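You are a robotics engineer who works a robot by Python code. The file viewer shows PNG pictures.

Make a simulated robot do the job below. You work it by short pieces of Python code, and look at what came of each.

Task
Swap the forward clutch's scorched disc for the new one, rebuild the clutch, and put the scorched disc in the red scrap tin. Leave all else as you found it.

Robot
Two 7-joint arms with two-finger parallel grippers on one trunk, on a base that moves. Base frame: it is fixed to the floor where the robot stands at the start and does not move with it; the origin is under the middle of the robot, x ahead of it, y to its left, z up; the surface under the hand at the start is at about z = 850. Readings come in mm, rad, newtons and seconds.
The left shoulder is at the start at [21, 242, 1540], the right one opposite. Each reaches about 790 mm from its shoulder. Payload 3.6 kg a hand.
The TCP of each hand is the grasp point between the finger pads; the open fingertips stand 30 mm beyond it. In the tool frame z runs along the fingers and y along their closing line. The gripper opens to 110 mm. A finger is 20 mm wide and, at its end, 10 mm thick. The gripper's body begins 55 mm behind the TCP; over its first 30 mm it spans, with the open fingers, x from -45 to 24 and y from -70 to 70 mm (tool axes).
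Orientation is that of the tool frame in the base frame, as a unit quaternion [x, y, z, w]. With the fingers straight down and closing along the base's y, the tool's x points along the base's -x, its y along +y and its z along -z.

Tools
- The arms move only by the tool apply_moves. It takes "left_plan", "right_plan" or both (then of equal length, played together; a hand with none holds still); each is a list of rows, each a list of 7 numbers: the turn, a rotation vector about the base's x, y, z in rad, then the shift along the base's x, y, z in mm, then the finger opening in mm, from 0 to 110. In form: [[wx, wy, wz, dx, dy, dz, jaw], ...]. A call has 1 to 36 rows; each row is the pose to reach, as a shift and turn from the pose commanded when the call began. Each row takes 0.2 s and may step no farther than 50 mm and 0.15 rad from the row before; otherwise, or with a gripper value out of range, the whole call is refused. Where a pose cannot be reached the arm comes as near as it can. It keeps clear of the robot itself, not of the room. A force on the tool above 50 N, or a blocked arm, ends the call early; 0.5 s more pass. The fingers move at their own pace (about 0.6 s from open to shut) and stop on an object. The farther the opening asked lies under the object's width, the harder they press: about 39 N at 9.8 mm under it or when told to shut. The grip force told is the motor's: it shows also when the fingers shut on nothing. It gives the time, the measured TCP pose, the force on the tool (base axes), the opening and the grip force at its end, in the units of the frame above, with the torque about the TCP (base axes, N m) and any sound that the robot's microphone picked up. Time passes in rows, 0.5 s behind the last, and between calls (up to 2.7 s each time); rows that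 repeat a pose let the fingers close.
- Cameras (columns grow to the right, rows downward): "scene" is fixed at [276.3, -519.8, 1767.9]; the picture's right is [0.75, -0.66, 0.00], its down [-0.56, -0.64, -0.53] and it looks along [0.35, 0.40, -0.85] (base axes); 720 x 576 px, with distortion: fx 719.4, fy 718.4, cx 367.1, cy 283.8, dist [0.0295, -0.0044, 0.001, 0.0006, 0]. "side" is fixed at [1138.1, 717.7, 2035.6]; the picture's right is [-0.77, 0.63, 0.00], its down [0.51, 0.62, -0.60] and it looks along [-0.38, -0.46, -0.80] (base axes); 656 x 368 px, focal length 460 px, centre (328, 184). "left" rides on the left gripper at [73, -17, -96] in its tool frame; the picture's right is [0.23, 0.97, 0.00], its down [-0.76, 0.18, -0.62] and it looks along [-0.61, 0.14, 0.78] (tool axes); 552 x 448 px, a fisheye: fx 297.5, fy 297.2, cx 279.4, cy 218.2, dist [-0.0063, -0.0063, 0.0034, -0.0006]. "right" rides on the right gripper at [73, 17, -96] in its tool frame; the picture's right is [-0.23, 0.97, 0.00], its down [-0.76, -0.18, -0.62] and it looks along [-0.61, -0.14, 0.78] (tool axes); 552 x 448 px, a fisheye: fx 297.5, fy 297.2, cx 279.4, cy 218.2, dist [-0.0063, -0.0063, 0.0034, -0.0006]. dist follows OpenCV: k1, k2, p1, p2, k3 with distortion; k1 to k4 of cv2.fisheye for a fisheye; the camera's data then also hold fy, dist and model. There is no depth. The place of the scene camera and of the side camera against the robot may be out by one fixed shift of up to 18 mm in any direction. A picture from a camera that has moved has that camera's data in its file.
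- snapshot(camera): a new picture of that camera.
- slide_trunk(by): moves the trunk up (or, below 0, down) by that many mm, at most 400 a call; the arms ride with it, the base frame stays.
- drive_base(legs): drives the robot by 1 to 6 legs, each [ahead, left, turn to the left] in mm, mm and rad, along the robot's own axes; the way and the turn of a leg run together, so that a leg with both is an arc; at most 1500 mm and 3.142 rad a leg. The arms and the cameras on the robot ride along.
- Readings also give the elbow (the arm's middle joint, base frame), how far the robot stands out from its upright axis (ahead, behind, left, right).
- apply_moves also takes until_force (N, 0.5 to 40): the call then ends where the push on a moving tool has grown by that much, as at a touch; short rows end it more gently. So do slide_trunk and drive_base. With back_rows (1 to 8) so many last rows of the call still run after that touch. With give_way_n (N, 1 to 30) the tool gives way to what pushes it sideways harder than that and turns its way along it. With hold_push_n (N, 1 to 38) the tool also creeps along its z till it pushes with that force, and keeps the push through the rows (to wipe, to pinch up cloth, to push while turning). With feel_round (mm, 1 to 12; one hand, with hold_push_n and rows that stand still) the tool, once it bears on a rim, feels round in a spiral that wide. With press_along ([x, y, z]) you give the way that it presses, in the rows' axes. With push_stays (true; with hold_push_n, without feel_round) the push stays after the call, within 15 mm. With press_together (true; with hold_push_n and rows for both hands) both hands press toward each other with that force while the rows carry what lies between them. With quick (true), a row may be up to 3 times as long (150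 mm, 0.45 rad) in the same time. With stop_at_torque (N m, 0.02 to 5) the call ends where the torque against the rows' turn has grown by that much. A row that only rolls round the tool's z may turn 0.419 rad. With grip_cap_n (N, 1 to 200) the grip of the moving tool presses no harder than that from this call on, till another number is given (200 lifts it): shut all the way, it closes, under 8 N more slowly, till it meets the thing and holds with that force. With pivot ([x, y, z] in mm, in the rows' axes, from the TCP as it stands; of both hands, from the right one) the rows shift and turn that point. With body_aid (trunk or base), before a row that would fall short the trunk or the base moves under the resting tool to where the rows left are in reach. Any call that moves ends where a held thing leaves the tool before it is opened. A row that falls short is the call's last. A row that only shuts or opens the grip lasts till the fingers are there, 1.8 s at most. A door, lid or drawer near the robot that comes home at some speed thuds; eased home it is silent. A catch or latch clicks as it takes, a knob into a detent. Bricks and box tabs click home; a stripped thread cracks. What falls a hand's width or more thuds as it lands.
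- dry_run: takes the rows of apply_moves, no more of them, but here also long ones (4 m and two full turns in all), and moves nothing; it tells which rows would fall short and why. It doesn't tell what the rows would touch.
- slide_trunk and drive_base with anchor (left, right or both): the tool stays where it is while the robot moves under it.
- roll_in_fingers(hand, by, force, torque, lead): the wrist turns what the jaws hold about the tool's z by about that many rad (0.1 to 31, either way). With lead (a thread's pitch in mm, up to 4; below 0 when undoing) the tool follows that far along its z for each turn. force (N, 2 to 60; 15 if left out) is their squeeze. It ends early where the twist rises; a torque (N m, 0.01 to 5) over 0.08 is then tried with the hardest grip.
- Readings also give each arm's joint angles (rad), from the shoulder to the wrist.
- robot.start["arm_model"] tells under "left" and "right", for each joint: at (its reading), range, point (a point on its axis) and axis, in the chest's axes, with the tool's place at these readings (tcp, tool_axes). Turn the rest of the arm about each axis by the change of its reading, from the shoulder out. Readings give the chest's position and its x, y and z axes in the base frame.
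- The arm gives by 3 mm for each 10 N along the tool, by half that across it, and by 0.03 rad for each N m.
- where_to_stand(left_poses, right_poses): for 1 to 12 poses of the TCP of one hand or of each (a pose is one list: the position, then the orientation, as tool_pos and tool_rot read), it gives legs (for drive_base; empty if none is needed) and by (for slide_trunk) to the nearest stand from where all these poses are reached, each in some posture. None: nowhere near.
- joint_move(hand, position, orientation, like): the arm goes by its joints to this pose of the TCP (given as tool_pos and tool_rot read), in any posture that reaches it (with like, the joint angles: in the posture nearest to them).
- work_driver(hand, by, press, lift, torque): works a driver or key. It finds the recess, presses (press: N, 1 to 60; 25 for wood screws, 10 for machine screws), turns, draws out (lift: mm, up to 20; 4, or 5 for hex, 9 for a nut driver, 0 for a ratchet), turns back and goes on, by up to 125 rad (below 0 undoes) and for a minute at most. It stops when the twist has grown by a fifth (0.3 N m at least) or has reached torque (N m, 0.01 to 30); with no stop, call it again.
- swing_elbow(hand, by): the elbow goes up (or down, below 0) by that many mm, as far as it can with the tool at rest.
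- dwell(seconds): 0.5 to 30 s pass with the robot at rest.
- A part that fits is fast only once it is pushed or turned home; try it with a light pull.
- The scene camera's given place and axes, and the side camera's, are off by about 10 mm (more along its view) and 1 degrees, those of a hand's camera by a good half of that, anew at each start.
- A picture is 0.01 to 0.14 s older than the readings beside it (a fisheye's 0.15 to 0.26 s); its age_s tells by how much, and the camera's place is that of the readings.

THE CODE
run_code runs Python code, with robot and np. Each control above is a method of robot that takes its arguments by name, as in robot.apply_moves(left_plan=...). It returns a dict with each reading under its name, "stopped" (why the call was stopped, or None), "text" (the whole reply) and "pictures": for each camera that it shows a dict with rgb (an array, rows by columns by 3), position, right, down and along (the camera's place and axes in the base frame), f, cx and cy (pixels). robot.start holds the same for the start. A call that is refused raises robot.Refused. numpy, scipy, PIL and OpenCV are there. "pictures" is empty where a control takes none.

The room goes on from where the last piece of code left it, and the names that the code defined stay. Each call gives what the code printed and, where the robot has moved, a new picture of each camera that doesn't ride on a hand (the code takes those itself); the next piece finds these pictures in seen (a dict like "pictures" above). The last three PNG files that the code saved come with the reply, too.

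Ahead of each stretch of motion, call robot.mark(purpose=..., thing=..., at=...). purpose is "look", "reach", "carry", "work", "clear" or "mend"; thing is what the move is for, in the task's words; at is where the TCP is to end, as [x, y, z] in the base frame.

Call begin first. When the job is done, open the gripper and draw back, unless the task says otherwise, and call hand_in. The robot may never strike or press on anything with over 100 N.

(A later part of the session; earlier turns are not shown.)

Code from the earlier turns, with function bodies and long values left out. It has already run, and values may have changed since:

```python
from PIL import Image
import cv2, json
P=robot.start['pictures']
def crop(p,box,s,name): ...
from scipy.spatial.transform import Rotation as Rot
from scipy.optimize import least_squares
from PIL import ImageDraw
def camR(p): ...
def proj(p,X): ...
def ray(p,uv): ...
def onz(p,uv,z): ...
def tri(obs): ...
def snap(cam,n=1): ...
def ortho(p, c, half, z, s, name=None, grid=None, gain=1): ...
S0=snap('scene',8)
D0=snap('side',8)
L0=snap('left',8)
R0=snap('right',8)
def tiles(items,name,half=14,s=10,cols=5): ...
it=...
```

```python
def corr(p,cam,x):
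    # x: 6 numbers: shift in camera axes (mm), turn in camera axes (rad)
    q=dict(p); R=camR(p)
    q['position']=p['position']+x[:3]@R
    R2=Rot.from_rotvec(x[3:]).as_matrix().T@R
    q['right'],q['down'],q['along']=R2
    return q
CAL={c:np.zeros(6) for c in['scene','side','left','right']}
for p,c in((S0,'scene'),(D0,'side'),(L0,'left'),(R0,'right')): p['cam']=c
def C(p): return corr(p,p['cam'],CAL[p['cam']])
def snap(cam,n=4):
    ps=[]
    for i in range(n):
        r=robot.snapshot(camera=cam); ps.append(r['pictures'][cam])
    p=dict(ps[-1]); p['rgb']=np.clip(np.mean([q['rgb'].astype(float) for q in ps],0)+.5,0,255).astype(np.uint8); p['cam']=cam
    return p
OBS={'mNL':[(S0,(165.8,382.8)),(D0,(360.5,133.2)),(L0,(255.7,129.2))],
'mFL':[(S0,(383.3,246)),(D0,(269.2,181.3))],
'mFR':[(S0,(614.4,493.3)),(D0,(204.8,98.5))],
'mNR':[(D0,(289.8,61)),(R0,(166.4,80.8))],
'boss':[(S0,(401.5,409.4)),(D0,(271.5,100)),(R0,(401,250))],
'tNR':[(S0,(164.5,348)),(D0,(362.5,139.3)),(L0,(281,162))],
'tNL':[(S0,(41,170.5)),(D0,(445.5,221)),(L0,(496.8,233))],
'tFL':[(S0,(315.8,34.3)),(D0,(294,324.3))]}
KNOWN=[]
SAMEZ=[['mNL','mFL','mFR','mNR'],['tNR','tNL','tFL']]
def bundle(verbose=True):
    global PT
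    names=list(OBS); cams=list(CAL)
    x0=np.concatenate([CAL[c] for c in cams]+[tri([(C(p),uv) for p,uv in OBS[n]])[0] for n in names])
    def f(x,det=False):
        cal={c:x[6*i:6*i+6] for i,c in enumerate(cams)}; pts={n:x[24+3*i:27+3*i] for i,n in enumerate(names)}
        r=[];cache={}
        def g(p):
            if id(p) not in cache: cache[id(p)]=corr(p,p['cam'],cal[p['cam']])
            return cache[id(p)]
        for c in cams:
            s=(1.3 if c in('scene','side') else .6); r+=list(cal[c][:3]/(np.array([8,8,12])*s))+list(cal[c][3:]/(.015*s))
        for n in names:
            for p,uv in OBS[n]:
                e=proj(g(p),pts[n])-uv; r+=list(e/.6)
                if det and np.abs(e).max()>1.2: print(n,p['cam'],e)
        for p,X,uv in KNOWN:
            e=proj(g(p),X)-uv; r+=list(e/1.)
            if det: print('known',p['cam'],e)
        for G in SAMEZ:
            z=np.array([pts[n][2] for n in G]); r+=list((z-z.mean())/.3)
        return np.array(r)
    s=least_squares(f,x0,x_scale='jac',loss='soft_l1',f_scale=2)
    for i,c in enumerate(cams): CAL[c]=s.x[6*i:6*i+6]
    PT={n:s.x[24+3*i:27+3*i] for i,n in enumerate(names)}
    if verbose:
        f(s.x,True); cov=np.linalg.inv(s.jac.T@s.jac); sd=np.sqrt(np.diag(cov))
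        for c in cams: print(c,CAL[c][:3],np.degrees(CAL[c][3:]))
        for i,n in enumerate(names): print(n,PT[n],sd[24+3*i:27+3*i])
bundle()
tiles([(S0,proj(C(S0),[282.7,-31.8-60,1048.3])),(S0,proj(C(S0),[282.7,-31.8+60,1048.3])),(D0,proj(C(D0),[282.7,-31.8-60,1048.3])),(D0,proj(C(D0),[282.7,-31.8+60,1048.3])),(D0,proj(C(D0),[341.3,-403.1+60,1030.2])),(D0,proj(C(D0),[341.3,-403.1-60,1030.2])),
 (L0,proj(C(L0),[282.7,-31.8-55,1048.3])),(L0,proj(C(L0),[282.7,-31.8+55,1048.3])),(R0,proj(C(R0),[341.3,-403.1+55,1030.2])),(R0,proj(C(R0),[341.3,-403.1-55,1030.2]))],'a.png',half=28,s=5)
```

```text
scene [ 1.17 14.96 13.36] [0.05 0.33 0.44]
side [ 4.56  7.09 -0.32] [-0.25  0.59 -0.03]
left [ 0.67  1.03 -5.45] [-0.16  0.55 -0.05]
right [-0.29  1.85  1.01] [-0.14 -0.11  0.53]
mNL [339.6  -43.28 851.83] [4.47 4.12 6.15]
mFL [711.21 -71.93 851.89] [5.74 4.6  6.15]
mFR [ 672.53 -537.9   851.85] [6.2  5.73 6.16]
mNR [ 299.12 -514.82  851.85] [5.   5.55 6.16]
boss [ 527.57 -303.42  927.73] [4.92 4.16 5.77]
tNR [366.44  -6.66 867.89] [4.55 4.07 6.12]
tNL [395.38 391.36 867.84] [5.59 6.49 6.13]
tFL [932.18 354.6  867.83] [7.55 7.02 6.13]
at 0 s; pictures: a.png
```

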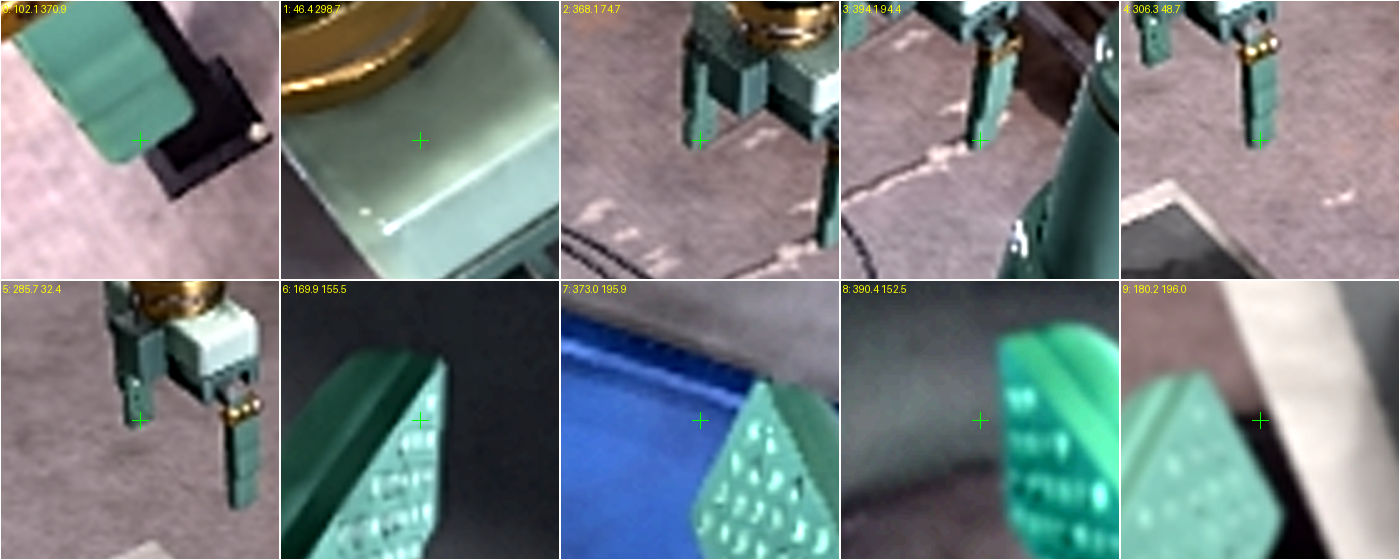

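```python
pl=np.array([282.7,-31.8,1078.3]); pr=np.array([341.3,-403.1,1060.2])
def tp(p,t): return p+np.array([-t[0],t[1],-t[2]])
KNOWN=[(L0,tp(pl,(10,-55,30)),(174.9,143.1)),(L0,tp(pl,(-10,-55,30)),(173.1,176.9)),(L0,tp(pl,(10,55,30)),(385,187.5)),(L0,tp(pl,(-10,55,30)),(371.4,214.5)),
(R0,tp(pr,(10,55,30)),(394,136.5)),(R0,tp(pr,(-10,55,30)),(396,173.1)),(R0,tp(pr,(10,-55,30)),(169.2,186.2)),(R0,tp(pr,(-10,-55,30)),(185.2,215.4)),
(S0,tp(pl,(0,-63,30)),(104.5,371.5)),(D0,tp(pl,(0,-60,30)),(368,75)),(D0,tp(pl,(0,60,30)),(393.5,95)),(D0,tp(pr,(0,60,30)),(306.3,49)),(D0,tp(pr,(0,-60,30)),(285,32.8))]
bundle()
c=PT['boss']
ortho(C(S0),c,95,c[2]-22,6,'a.png',10)
ortho(C(R0),c,95,c[2]-22,6,'b.png',10)
ortho(C(D0),c,95,c[2]-22,6,'c.png',10)
```

```text
known left [-0.01 -0.21]
known left [-0.06  0.49]
known left [ 0.32 -1.08]
known left [-0.65  0.57]
known right [ 0.12 -0.02]
known right [-0.5   0.08]
known right [ 0.2  -0.79]
known right [0.1  0.54]
known scene [-0.15 -0.65]
known side [-0.02  0.03]
known side [ 0.58 -0.18]
known side [-0.32 -0.06]
known side [ 0.33 -0.2 ]
scene [ 0.87 15.24 11.68] [-0.1   0.35  0.51]
side [ 5.29 -0.06  1.89] [-0.44  0.56  0.08]
left [-2.72 -2.21 -4.62] [-0.27  0.81  0.01]
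right [-0.78 -1.31  6.09] [-0.3  -0.07  0.82]
mNL [337.58 -45.26 851.84] [1.17 1.24 2.05]
mFL [708.9  -74.66 851.89] [2.57 2.39 2.06]
mFR [ 669.95 -540.42  851.86] [2.99 2.85 2.07]
mNR [ 299.68 -512.12  851.88] [1.45 1.89 2.07]
boss [ 525.59 -305.36  926.41] [1.91 1.5  2.31]
tNR [364.47  -8.73 867.43] [1.24 1.19 2.16]
tNL [393.72 389.25 867.38] [2.23 3.56 2.18]
tFL [930.03 350.99 867.35] [3.99 4.36 2.19]
at 0 s; pictures: a.png, b.png, c.png
```

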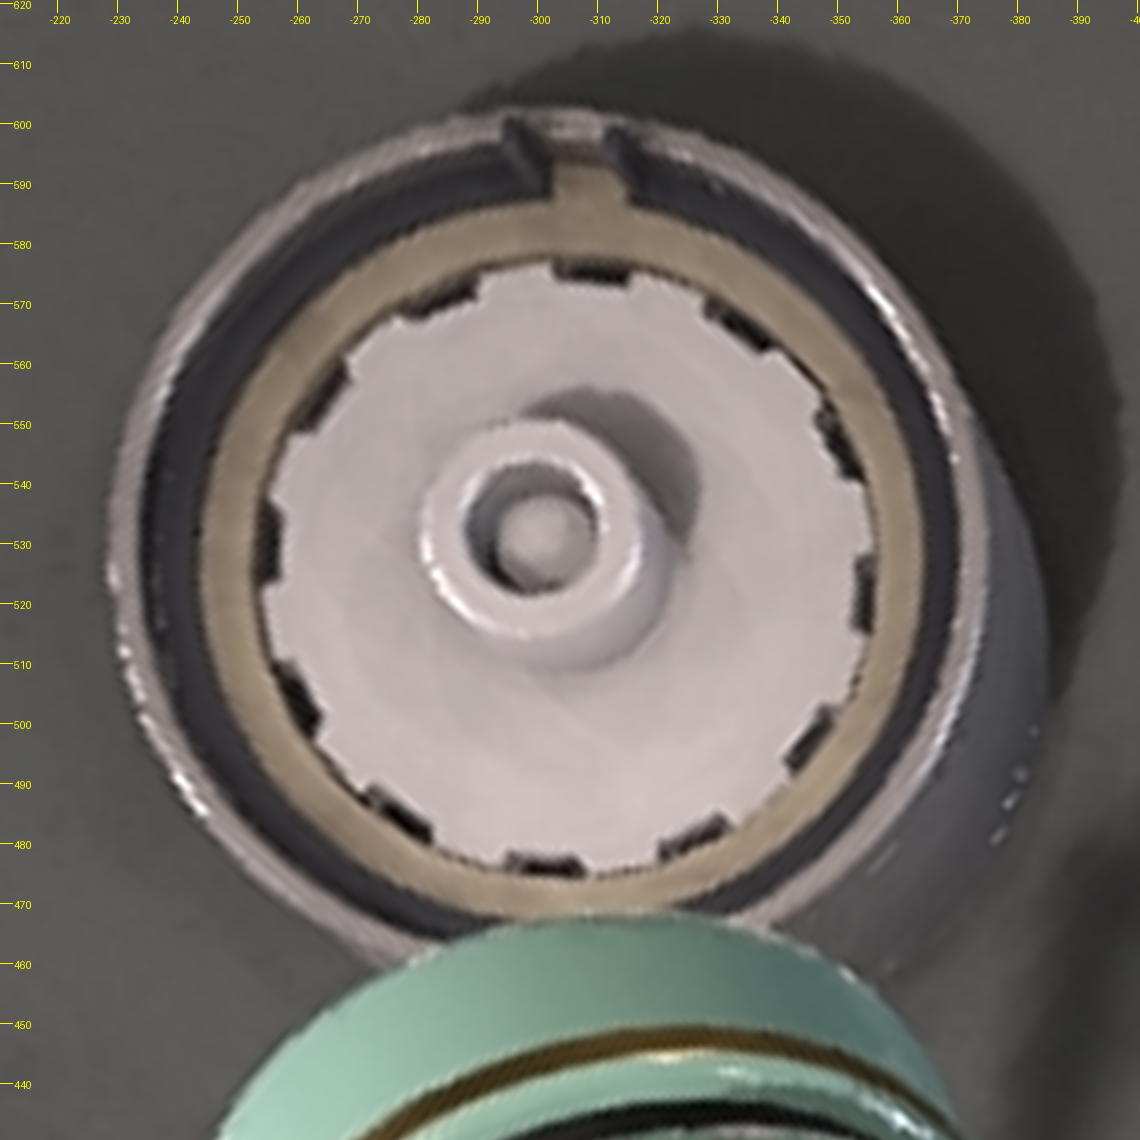

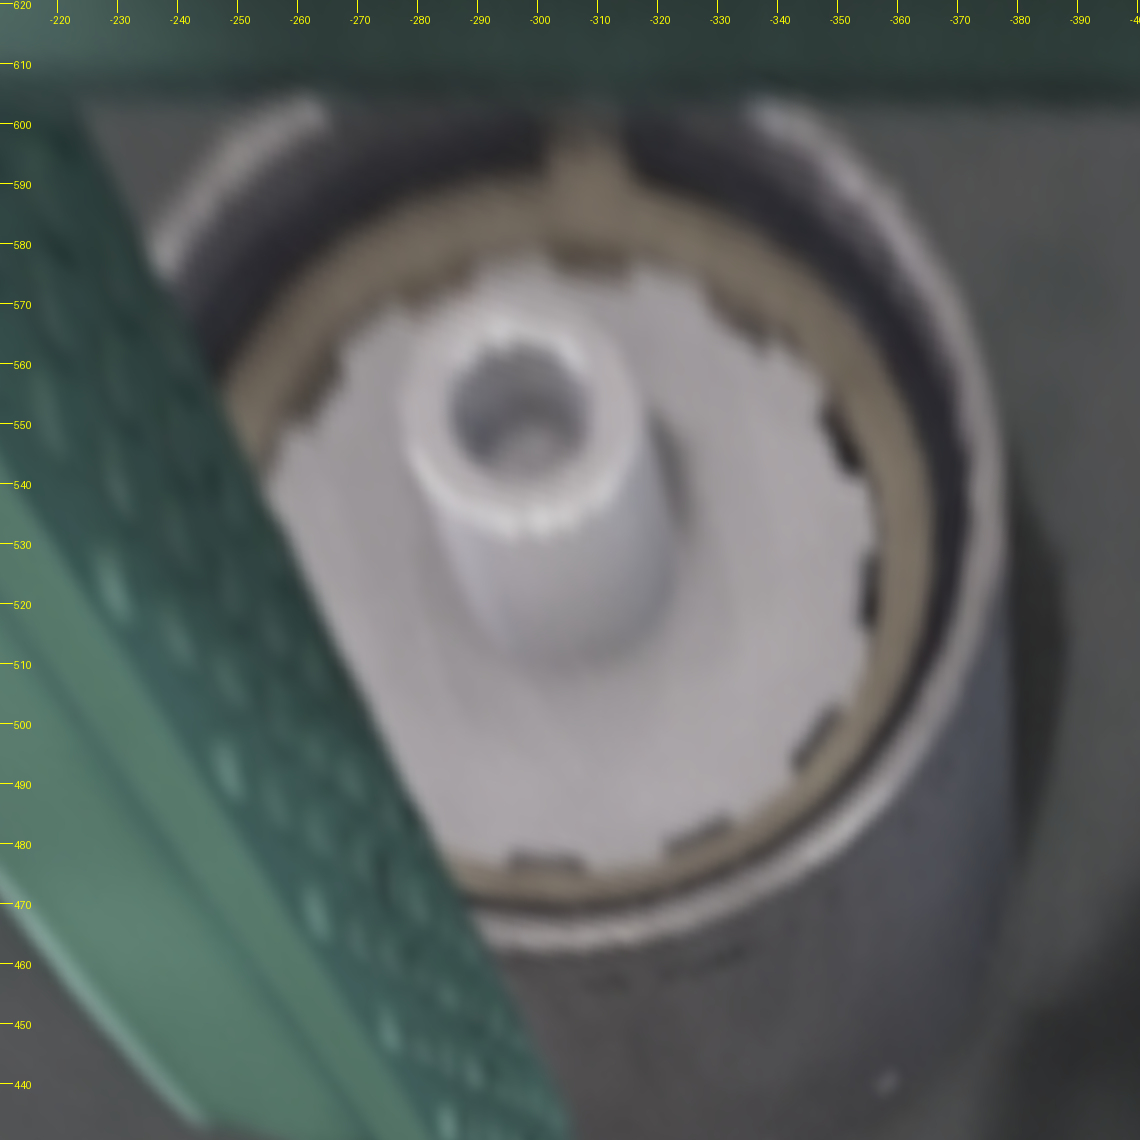

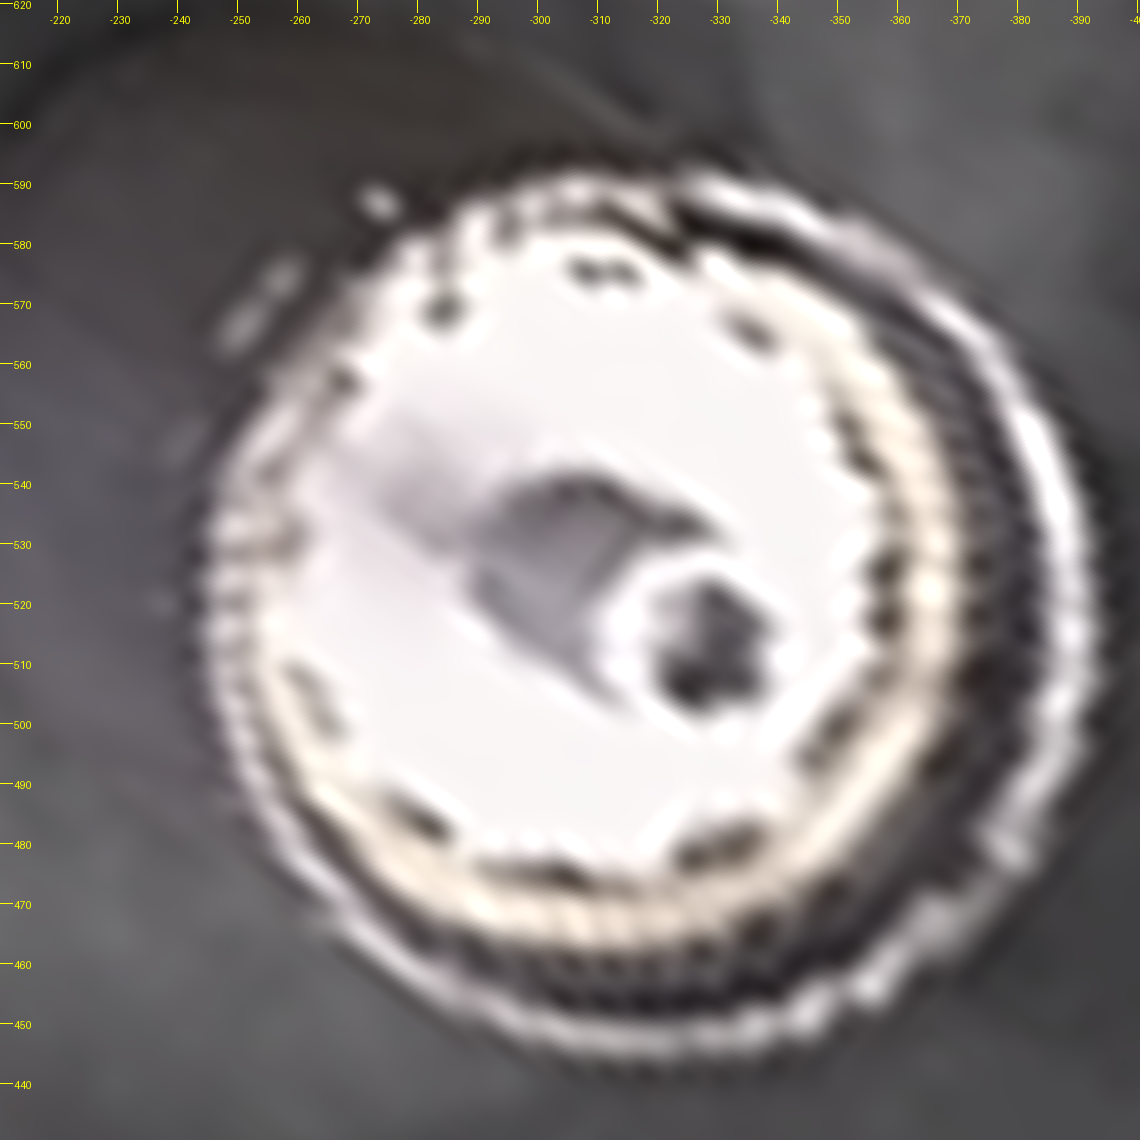

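```python
def qdown(yaw=0): return (Rot.from_rotvec([0,0,yaw])*Rot.from_quat([0,1,0,0]))
def pose(p,R): return [float(v) for v in p]+[float(v) for v in R.as_quat()]
Rd=qdown(np.radians(-4))
rp=[pose((589,-309,945),Rd),pose((589,-309,1040),Rd),pose((525,-305,905),Rd),pose((420,-150,882),Rd),pose((570,-150,882),Rd),pose((390,-430,882),Rd),pose((560,-460,882),Rd)]
Rl=Rot.from_rotvec([0,0,np.radians(-4)])*Rot.from_rotvec([0,-np.radians(45),0])*qdown()
lp=[pose((645,255,985),Rl),pose((645,255,1060),Rl)]
for a in [dict(right_poses=rp),dict(left_poses=lp),dict(left_poses=lp,right_poses=rp)]:
    r=robot.where_to_stand(**a); print(r['text'] if isinstance(r,dict) else r)
r=robot.dry_run(right_plan=[[0,0,-.07,248,94,-115,40]]); print(r['text'])
ortho(C(S0),(720,300),260,885,2.2,'a.png',20)
ortho(C(D0),(720,300),260,885,2.2,'b.png',20)
crop(S0,(195,50,295,150),10,'c.png')
```

```text
legs: [[0.0, 0.0, 0.262]]
by: -400.0
legs: []
by: -300.0
legs: []
by: -500.0
right hand would fall short: row 1 (row 1: the arm is stretched; short by 110.0 mm and 0.017 rad; the last pose is in reach with the trunk moved by -300.0 mm; with body_aid the robot looks for a place from which the rows are in reach)
at 0 s; pictures: scene, side, a.png, b.png, c.png
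```

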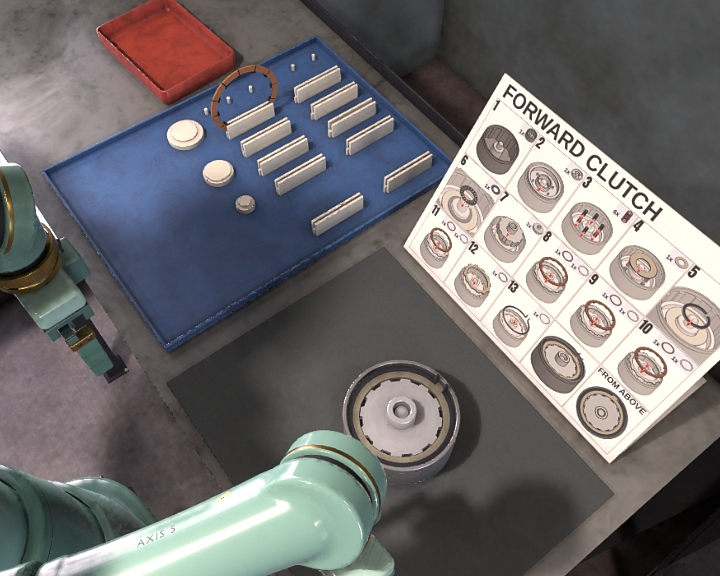

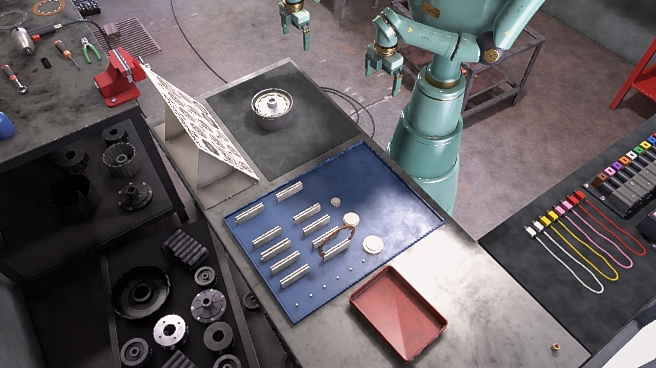

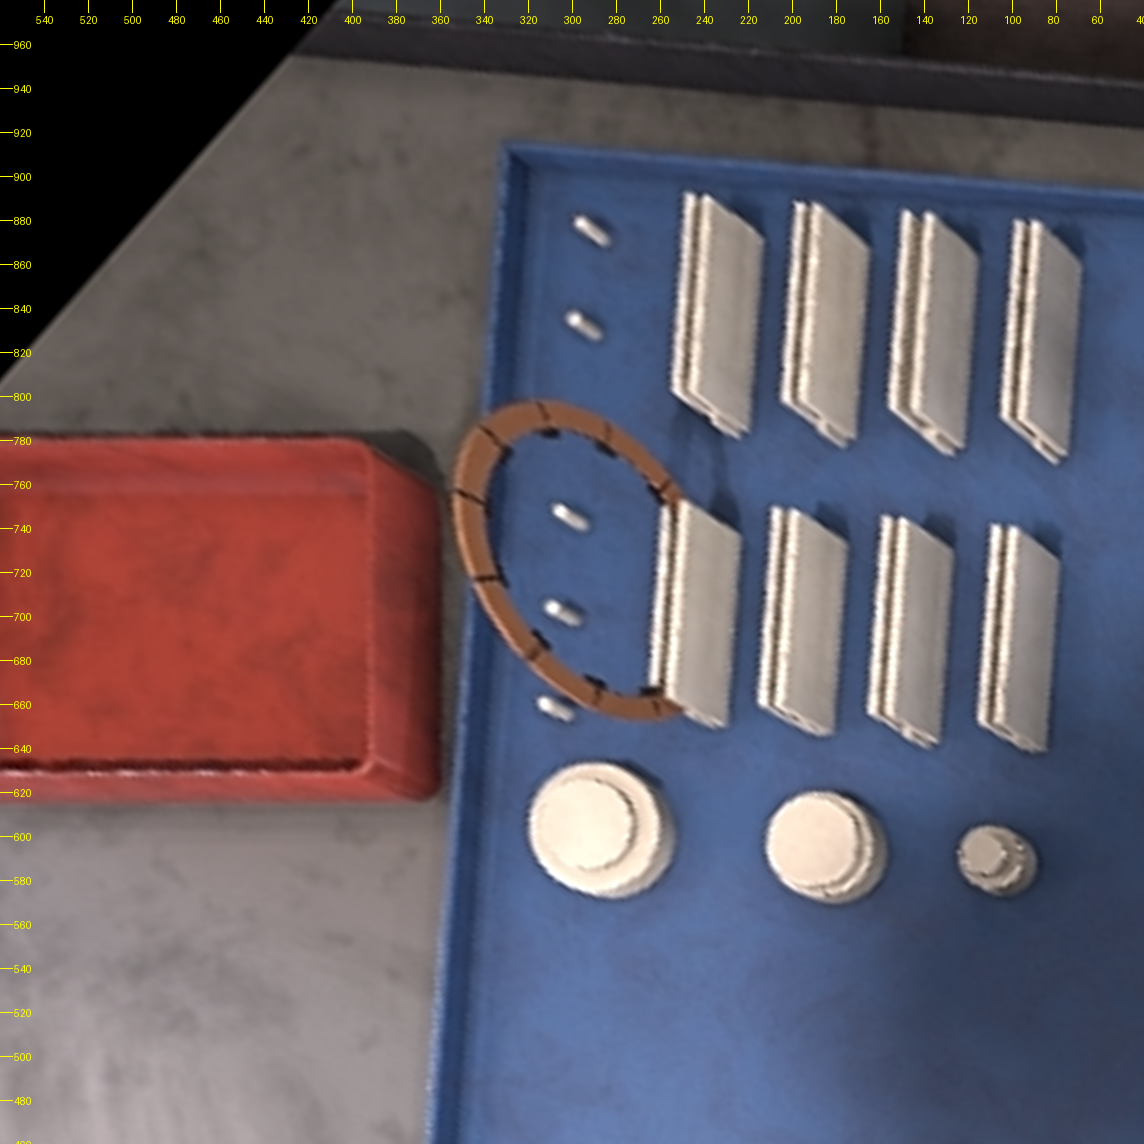

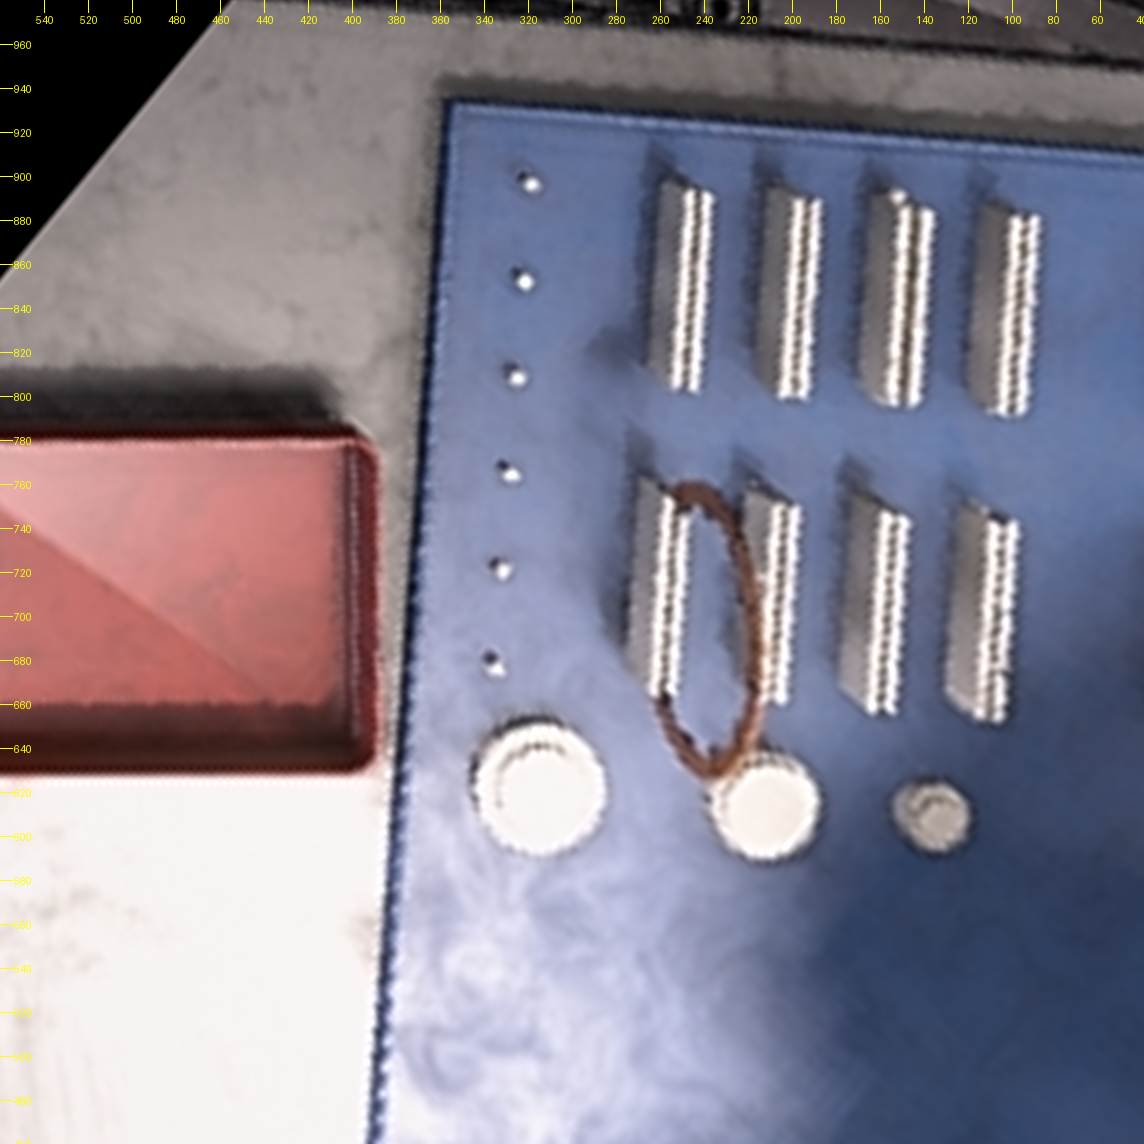

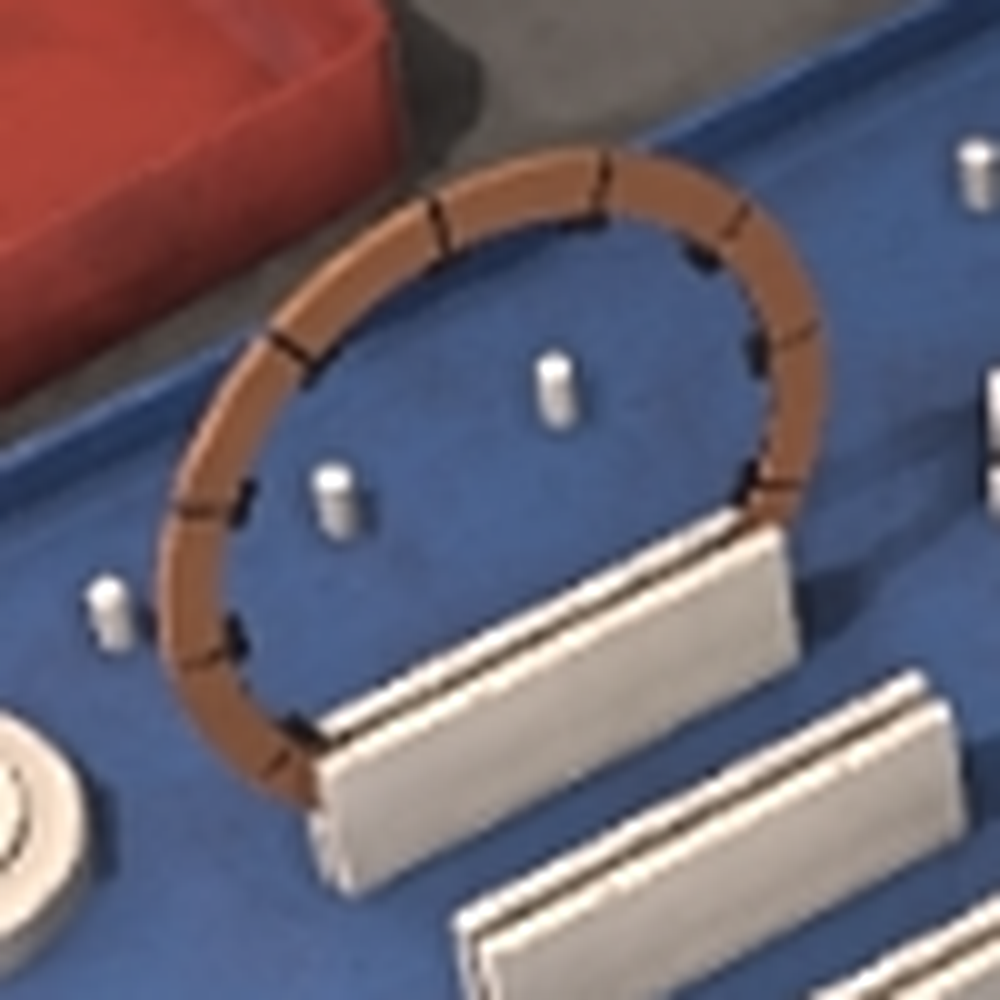

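```python
AM=robot.start['arm_model']
def fk(h,q):
    m=AM[h]; T=np.eye(4); pts=[]
    for i in range(7):
        a=np.array(m['axis'][i]); a=a/np.linalg.norm(a); p=np.array(m['point'][i])
        pts.append((T@np.r_[p,1])[:3])
        R=Rot.from_rotvec(a*(q[i]-m['at'][i])).as_matrix(); M=np.eye(4); M[:3,:3]=R; M[:3,3]=p-R@p; T=T@M
    return (T@np.r_[m['tcp'],1])[:3], T[:3,:3]@np.array(m['tool_axes']).T, np.array(pts)
for q4 in[0.035,.3,.5,.7,.9,1.2,1.6,2.0,2.5]:
    q=np.array(AM['right']['at']); q[3]=q4; p,R,pts=fk('right',q); print(q4,np.linalg.norm(pts[5]-pts[1]))
for nm,a in [('tin L',dict(left_poses=[pose((705,495,890),Rd)])),('ears',dict(right_poses=rp[:3])),('mat',dict(right_poses=rp[2:])),('far',dict(right_poses=[pose((650,-242,945),Rd)])),('far2',dict(right_poses=[pose((720,-242,945),Rd)]))]:
    r=robot.where_to_stand(**a); print(nm,r['text'].replace('\n',' '))
ortho(C(L0),(350,0),500,0,1.1,'a.png',50,gain=1.5)
```

```text
0.035 600.9978209194418
0.3 602.047583963872
0.5 595.8564287071193
0.7 583.721490212416
0.9 565.7646463722211
1.2 528.3236671132022
1.6 460.1811713306977
2.0 373.7809560262847
2.5 245.55216771141795
tin L legs: [[75.0, 150.0, 0.0], [0.0, 0.0, -0.262]] by: -500.0
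ears legs: [[75.0, 75.0, 0.0]] by: -300.0
mat legs: [] by: -500.0
far legs: [[0.0, 0.0, 0.262]] by: -500.0
far2 legs: [[75.0, 75.0, 0.0], [0.0, 0.0, 0.262]] by: -500.0
at 0 s; pictures: scene, side, a.png
```

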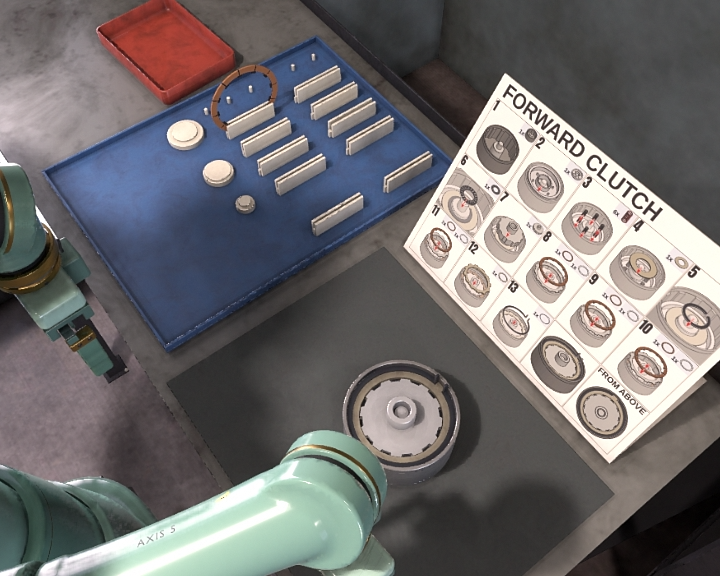

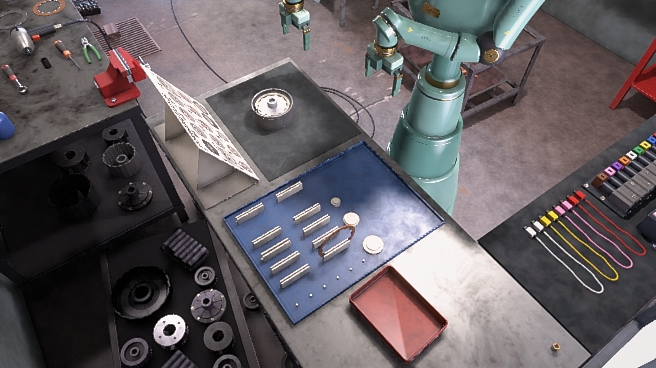

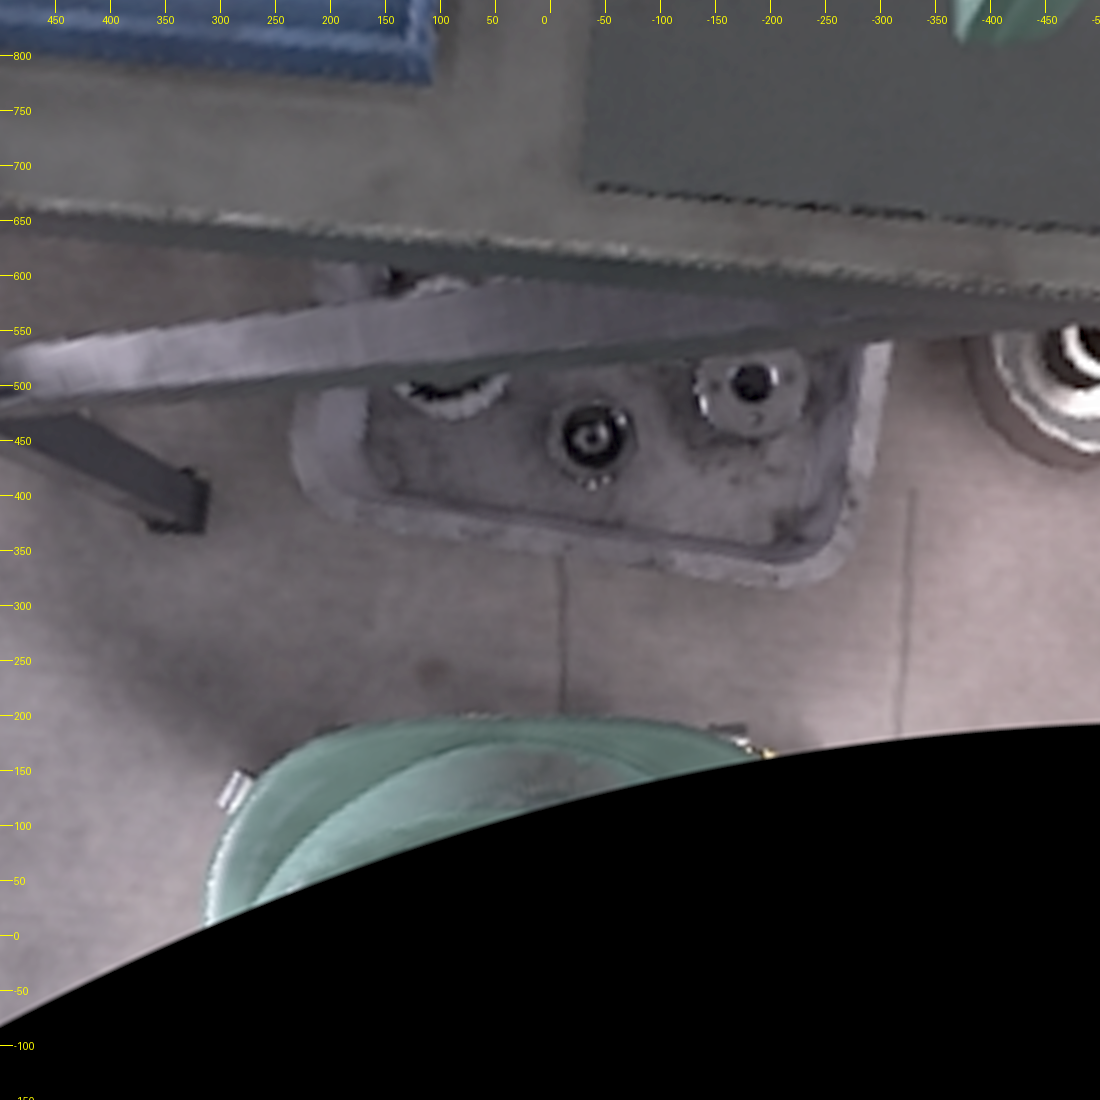

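```python
ST=robot.start
def show(r,hs=('left','right')):
    global ST; ST=r
    s='t %.1f stopped=%s'%(r['t'],r['stopped'])
    for h in hs:
        e=(Rot.from_quat(r[h+'_tool_rot'])*qdown().inv()).as_rotvec()
        s+='\n %s p=%s rot=%s F=%s M=%s gap=%s gf=%s'%(h,np.array(r[h+'_tool_pos']),np.degrees(e),np.array(r[h+'_ft_force']),np.array(r[h+'_moment']),r[h+'_finger_gap'],r[h+'_finger_force'])
    known=set(robot.start.keys())
    for k in r:
        if k not in known: s+='\n %s: %s'%(k,r[k])
    print(s); return r
def pos(h): return np.array(ST[h+'_tool_pos'],float)
def rot(h): return Rot.from_quat(ST[h+'_tool_rot'])
robot.mark(purpose='reach',thing="the clutch's snap ring",at=[411,-403,1060])
r=show(robot.drive_base(legs=[[70,0,0]])); print(r['text'])
if not r['stopped']:
    r=show(robot.slide_trunk(by=-250,anchor='both')); print(r['text'])
```

```text
t 1.5 stopped=None
 left p=[ 351.1  -31.8 1079.7] rot=[ 0.    0.   -0.11] F=[-0.2  0.2 -0.2] M=[ 0.02 -0.02  0.03] gap=110.1 gf=0.0
 right p=[ 408.7 -404.4 1062. ] rot=[0. 0. 0.] F=[ 0.1 -0.5 -0.4] M=[ 0.03 -0.03  0.01] gap=110.0 gf=0.0
t: 1.5
left_tool_pos: [351.1, -31.8, 1079.7]
left_tool_rot: [0.001, 1.0, 0.0, 0.0]
left_ft_force: [-0.2, 0.2, -0.2]
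left_moment: [0.02, -0.02, 0.03]
left_finger_gap: 110.1
left_finger_force: 0.0
left_joint angles: [0.244, -0.059, -0.93, 1.571, 0.937, -2.197, 1.728]
left_elbow: [179.7, 203.0, 1241.4]
right_tool_pos: [408.7, -404.4, 1062.0]
right_tool_rot: [0.0, 1.0, 0.0, 0.0]
right_ft_force: [0.1, -0.5, -0.4]
right_moment: [0.03, -0.03, 0.01]
right_finger_gap: 110.0
right_finger_force: 0.0
right_joint angles: [0.082, 0.147, 0.368, 1.602, 2.508, 2.145, 2.033]
right_elbow: [140.3, -299.1, 1235.7]
trunk travel left (down, up): [-653.0, 110.0]
robot x, y, heading: [70.0, -0.0, -0.001]
stands out: [398.0, 302.0, 304.0, 474.0]
chest position: [69.1, -0.2, 1539.4]
chest axes: [[1.0, -0.0014, -0.002], [0.0014, 1.0, 0.0001], [0.002, -0.0001, 1.0]]
t 2.5 stopped=None
 left p=[ 351.6  -31.4 1078.5] rot=[ 0.    0.11 -0.11] F=[ 0.7 -0.1 -0.4] M=[-0.04 -0.03  0.01] gap=110.1 gf=0.0
 right p=[ 408.4 -403.8 1062.8] rot=[ 0.11  0.11 -0.11] F=[ 0.2  0.3 -0.4] M=[-0.01 -0.03  0.  ] gap=110.0 gf=0.0
 left hand out of reach, approached as far as the arm can: row 1
t: 2.5
left_tool_pos: [351.6, -31.4, 1078.5]
left_tool_rot: [0.001, 1.0, 0.0, -0.001]
left_ft_force: [0.7, -0.1, -0.4]
left_moment: [-0.04, -0.03, 0.01]
left_finger_gap: 110.1
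left_finger_force: 0.0
left_joint angles: [0.234, -0.073, -0.906, 1.611, 0.965, -2.276, 1.759]
left_elbow: [179.0, 195.5, 1229.7]
left hand out of reach, approached as far as the arm can: row 1
right_tool_pos: [408.4, -403.8, 1062.8]
right_tool_rot: [0.001, 1.0, 0.001, -0.001]
right_ft_force: [0.2, 0.3, -0.4]
right_moment: [-0.01, -0.03, 0.0]
right_finger_gap: 110.0
right_finger_force: 0.0
right_joint angles: [0.075, 0.171, 0.349, 1.644, 2.496, 2.213, 2.021]
right_elbow: [138.6, -306.1, 1222.9]
trunk travel left (down, up): [-638.0, 125.0]
robot x, y, heading: [69.8, -0.0, -0.001]
stands out: [398.0, 302.0, 303.0, 473.0]
chest position: [70.1, -0.5, 1526.0]
chest axes: [[1.0, -0.0013, -0.0037], [0.0013, 1.0, 0.0], [0.0037, 0.0, 1.0]]
at 2 s; pictures: scene, side
```

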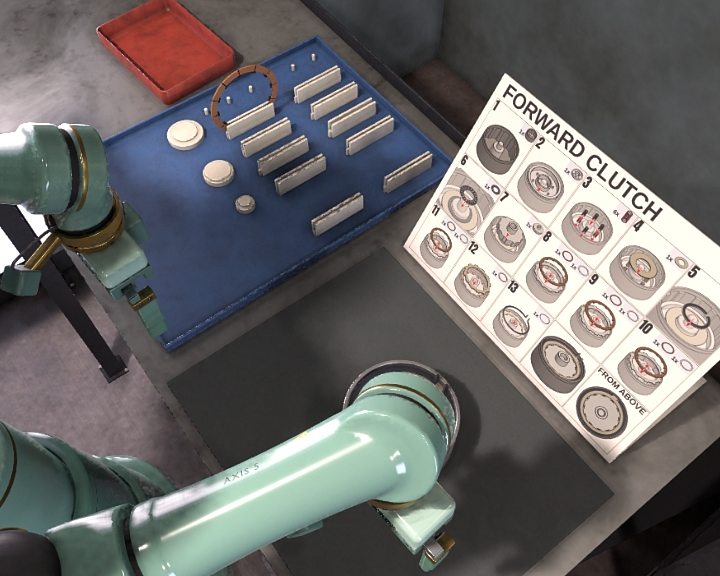

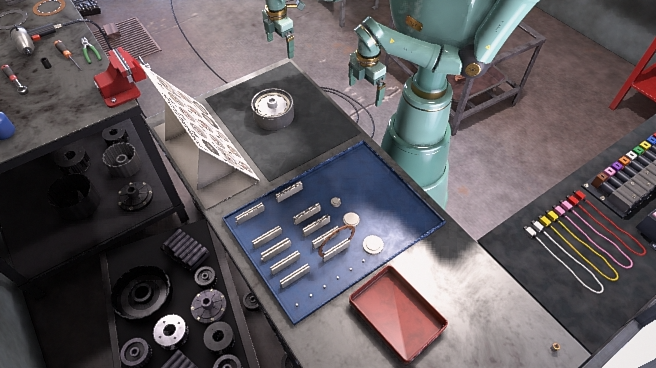

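```python
L1=snap('left'); R1=snap('right'); S1=snap('scene')
from scipy.spatial.transform import Slerp
JAW={'left':110.,'right':110.}
def path(h,wps,step=38,rstep=.11,n=None,blend=25,ease=True):
    # wps: list of (pos, Rot or None, jaw or None); smooth rows from the present pose
    p0,Q0,j0=pos(h),rot(h),JAW[h]
    Ps=[p0];Qs=[Q0];Js=[j0]
    for w in wps:
        Ps.append(np.array(w[0],float)); Qs.append(w[1] if len(w)>1 and w[1] is not None else Qs[-1]); Js.append(w[2] if len(w)>2 and w[2] is not None else Js[-1])
    d=[max(np.linalg.norm(Ps[i+1]-Ps[i])/step,(Qs[i+1]*Qs[i].inv()).magnitude()/rstep,1e-3) for i in range(len(wps))]
    s=np.r_[0,np.cumsum(d)]; T=s[-1]
    if n is None: n=max(1,int(np.ceil(T+(1.5 if ease and T>1 else 0))))
    u=np.arange(1,n+1)/n
    if ease and n>2:
        a=min(.5,1.5/n); v=1/(1-a)
        u=np.where(u<a,v*u*u/(2*a),np.where(u>1-a,1-v*(1-u)**2/(2*a),v*(u-a/2)))
    t=np.clip(u*T,0,T); sl=Slerp(s,Rot.concatenate(Qs)); PA=np.array(Ps); rows=[]
    for ti in t:
        w=min(blend/step,ti,T-ti); tt=np.clip(ti+np.linspace(-w,w,9),0,T)
        p=np.array([np.interp(tt,s,PA[:,k]).mean() for k in range(3)])
        rows.append([float(v) for v in (sl(ti)*Q0.inv()).as_rotvec()]+[float(v) for v in p-p0]+[float(np.interp(ti,s,Js))])
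    return rows
def go(left=None,right=None,dry=False,step=38,rstep=.11,blend=25,ease=True,hold=0,**kw):
    W={h:w for h,w in(('left',left),('right',right)) if w}
    n=max(len(path(h,w,step,rstep,None,blend,ease)) for h,w in W.items())
    a={h+'_plan':path(h,w,step,rstep,n,blend,ease) for h,w in W.items()}
    for k in a: a[k]+= [a[k][-1]]*hold
    if dry:
        print(n,robot.dry_run(**a)['text']); return
    r=robot.apply_moves(**a,**kw)
    for h in W: JAW[h]=a[h+'_plan'][-1][6]
    return show(r,tuple(W))
def Rz(d): return Rot.from_rotvec([0,0,np.radians(d)])
def Ry(d): return Rot.from_rotvec([0,np.radians(d),0])
def Rx(d): return Rot.from_rotvec([np.radians(d),0,0])
Q0=qdown()
lw=[((550,255,1090),Rz(-4)*Ry(-35)*Q0,50)]; rw=[((490,-305,1040),Rz(-4)*Q0,110)]
go(lw,rw,dry=True)
```

```text
11 every row is in reach
at 2 s; pictures: scene, side
```

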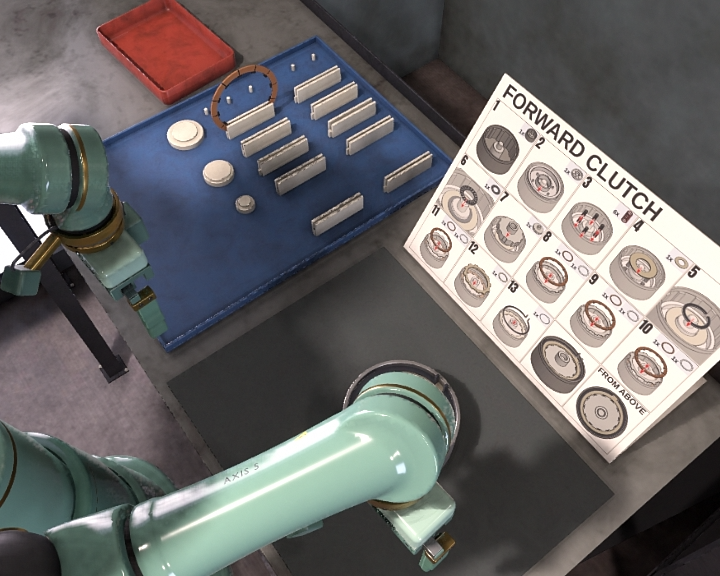

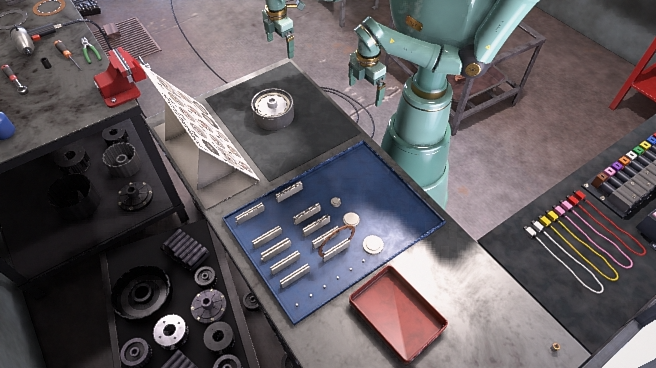

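```python
robot.mark(purpose='reach',thing="the clutch's snap ring and the new disc",at=[490,-305,1040])
go(lw,rw)
r=show(robot.slide_trunk(by=-250,anchor='both')); print(r['chest position'],r['left_joint angles'],r['right_joint angles'],r['left_elbow'],r['right_elbow'])
robot.dwell(seconds=0.5) if False else None
L2=snap('left'); R2=snap('right')
crop(L2,(0,0,552,448),2,'a.png'); crop(R2,(100,30,450,310),4,'b.png')
```

```text
t 5.6 stopped=None
 left p=[ 549.7  254.1 1091.6] rot=[ -1.16 -35.15  -3.72] F=[-1. -1. -1.] M=[ 0.01 -0.01  0.  ] gap=49.8 gf=0.1
 right p=[ 490.2 -304.  1038.9] rot=[ 0.11 -0.11 -3.9 ] F=[ 0.1 -0.7  0. ] M=[-0.03  0.01 -0.01] gap=110.0 gf=0.0
 left joints allow a turn about the tool's z of: [5.236, -2.793]
 right joints allow a turn about the tool's z of: [0.698, -5.585]
t 9.3 stopped=None
 left p=[ 550.   253.8 1091.9] rot=[ -1.05 -35.15  -3.72] F=[ 0.3 -0.5 -0.3] M=[ 0.05  0.02 -0.01] gap=49.8 gf=0.0
 right p=[ 491.6 -303.5 1038. ] rot=[ 0.11 -0.11 -3.9 ] F=[-0.5  0.   0.7] M=[ 0.02 -0.02  0.  ] gap=110.0 gf=0.0
 right hand out of reach, approached as far as the arm can: row 1
[89.1, -0.6, 1314.5] [0.661, 0.826, -0.613, 2.147, 1.267, -1.887, 1.363] [0.578, 0.672, -0.38, 1.908, 2.749, 2.85, 2.498] [257.8, 456.6, 1145.2] [257.1, -427.0, 1110.8]
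at 9 s; pictures: scene, side, a.png, b.png
```

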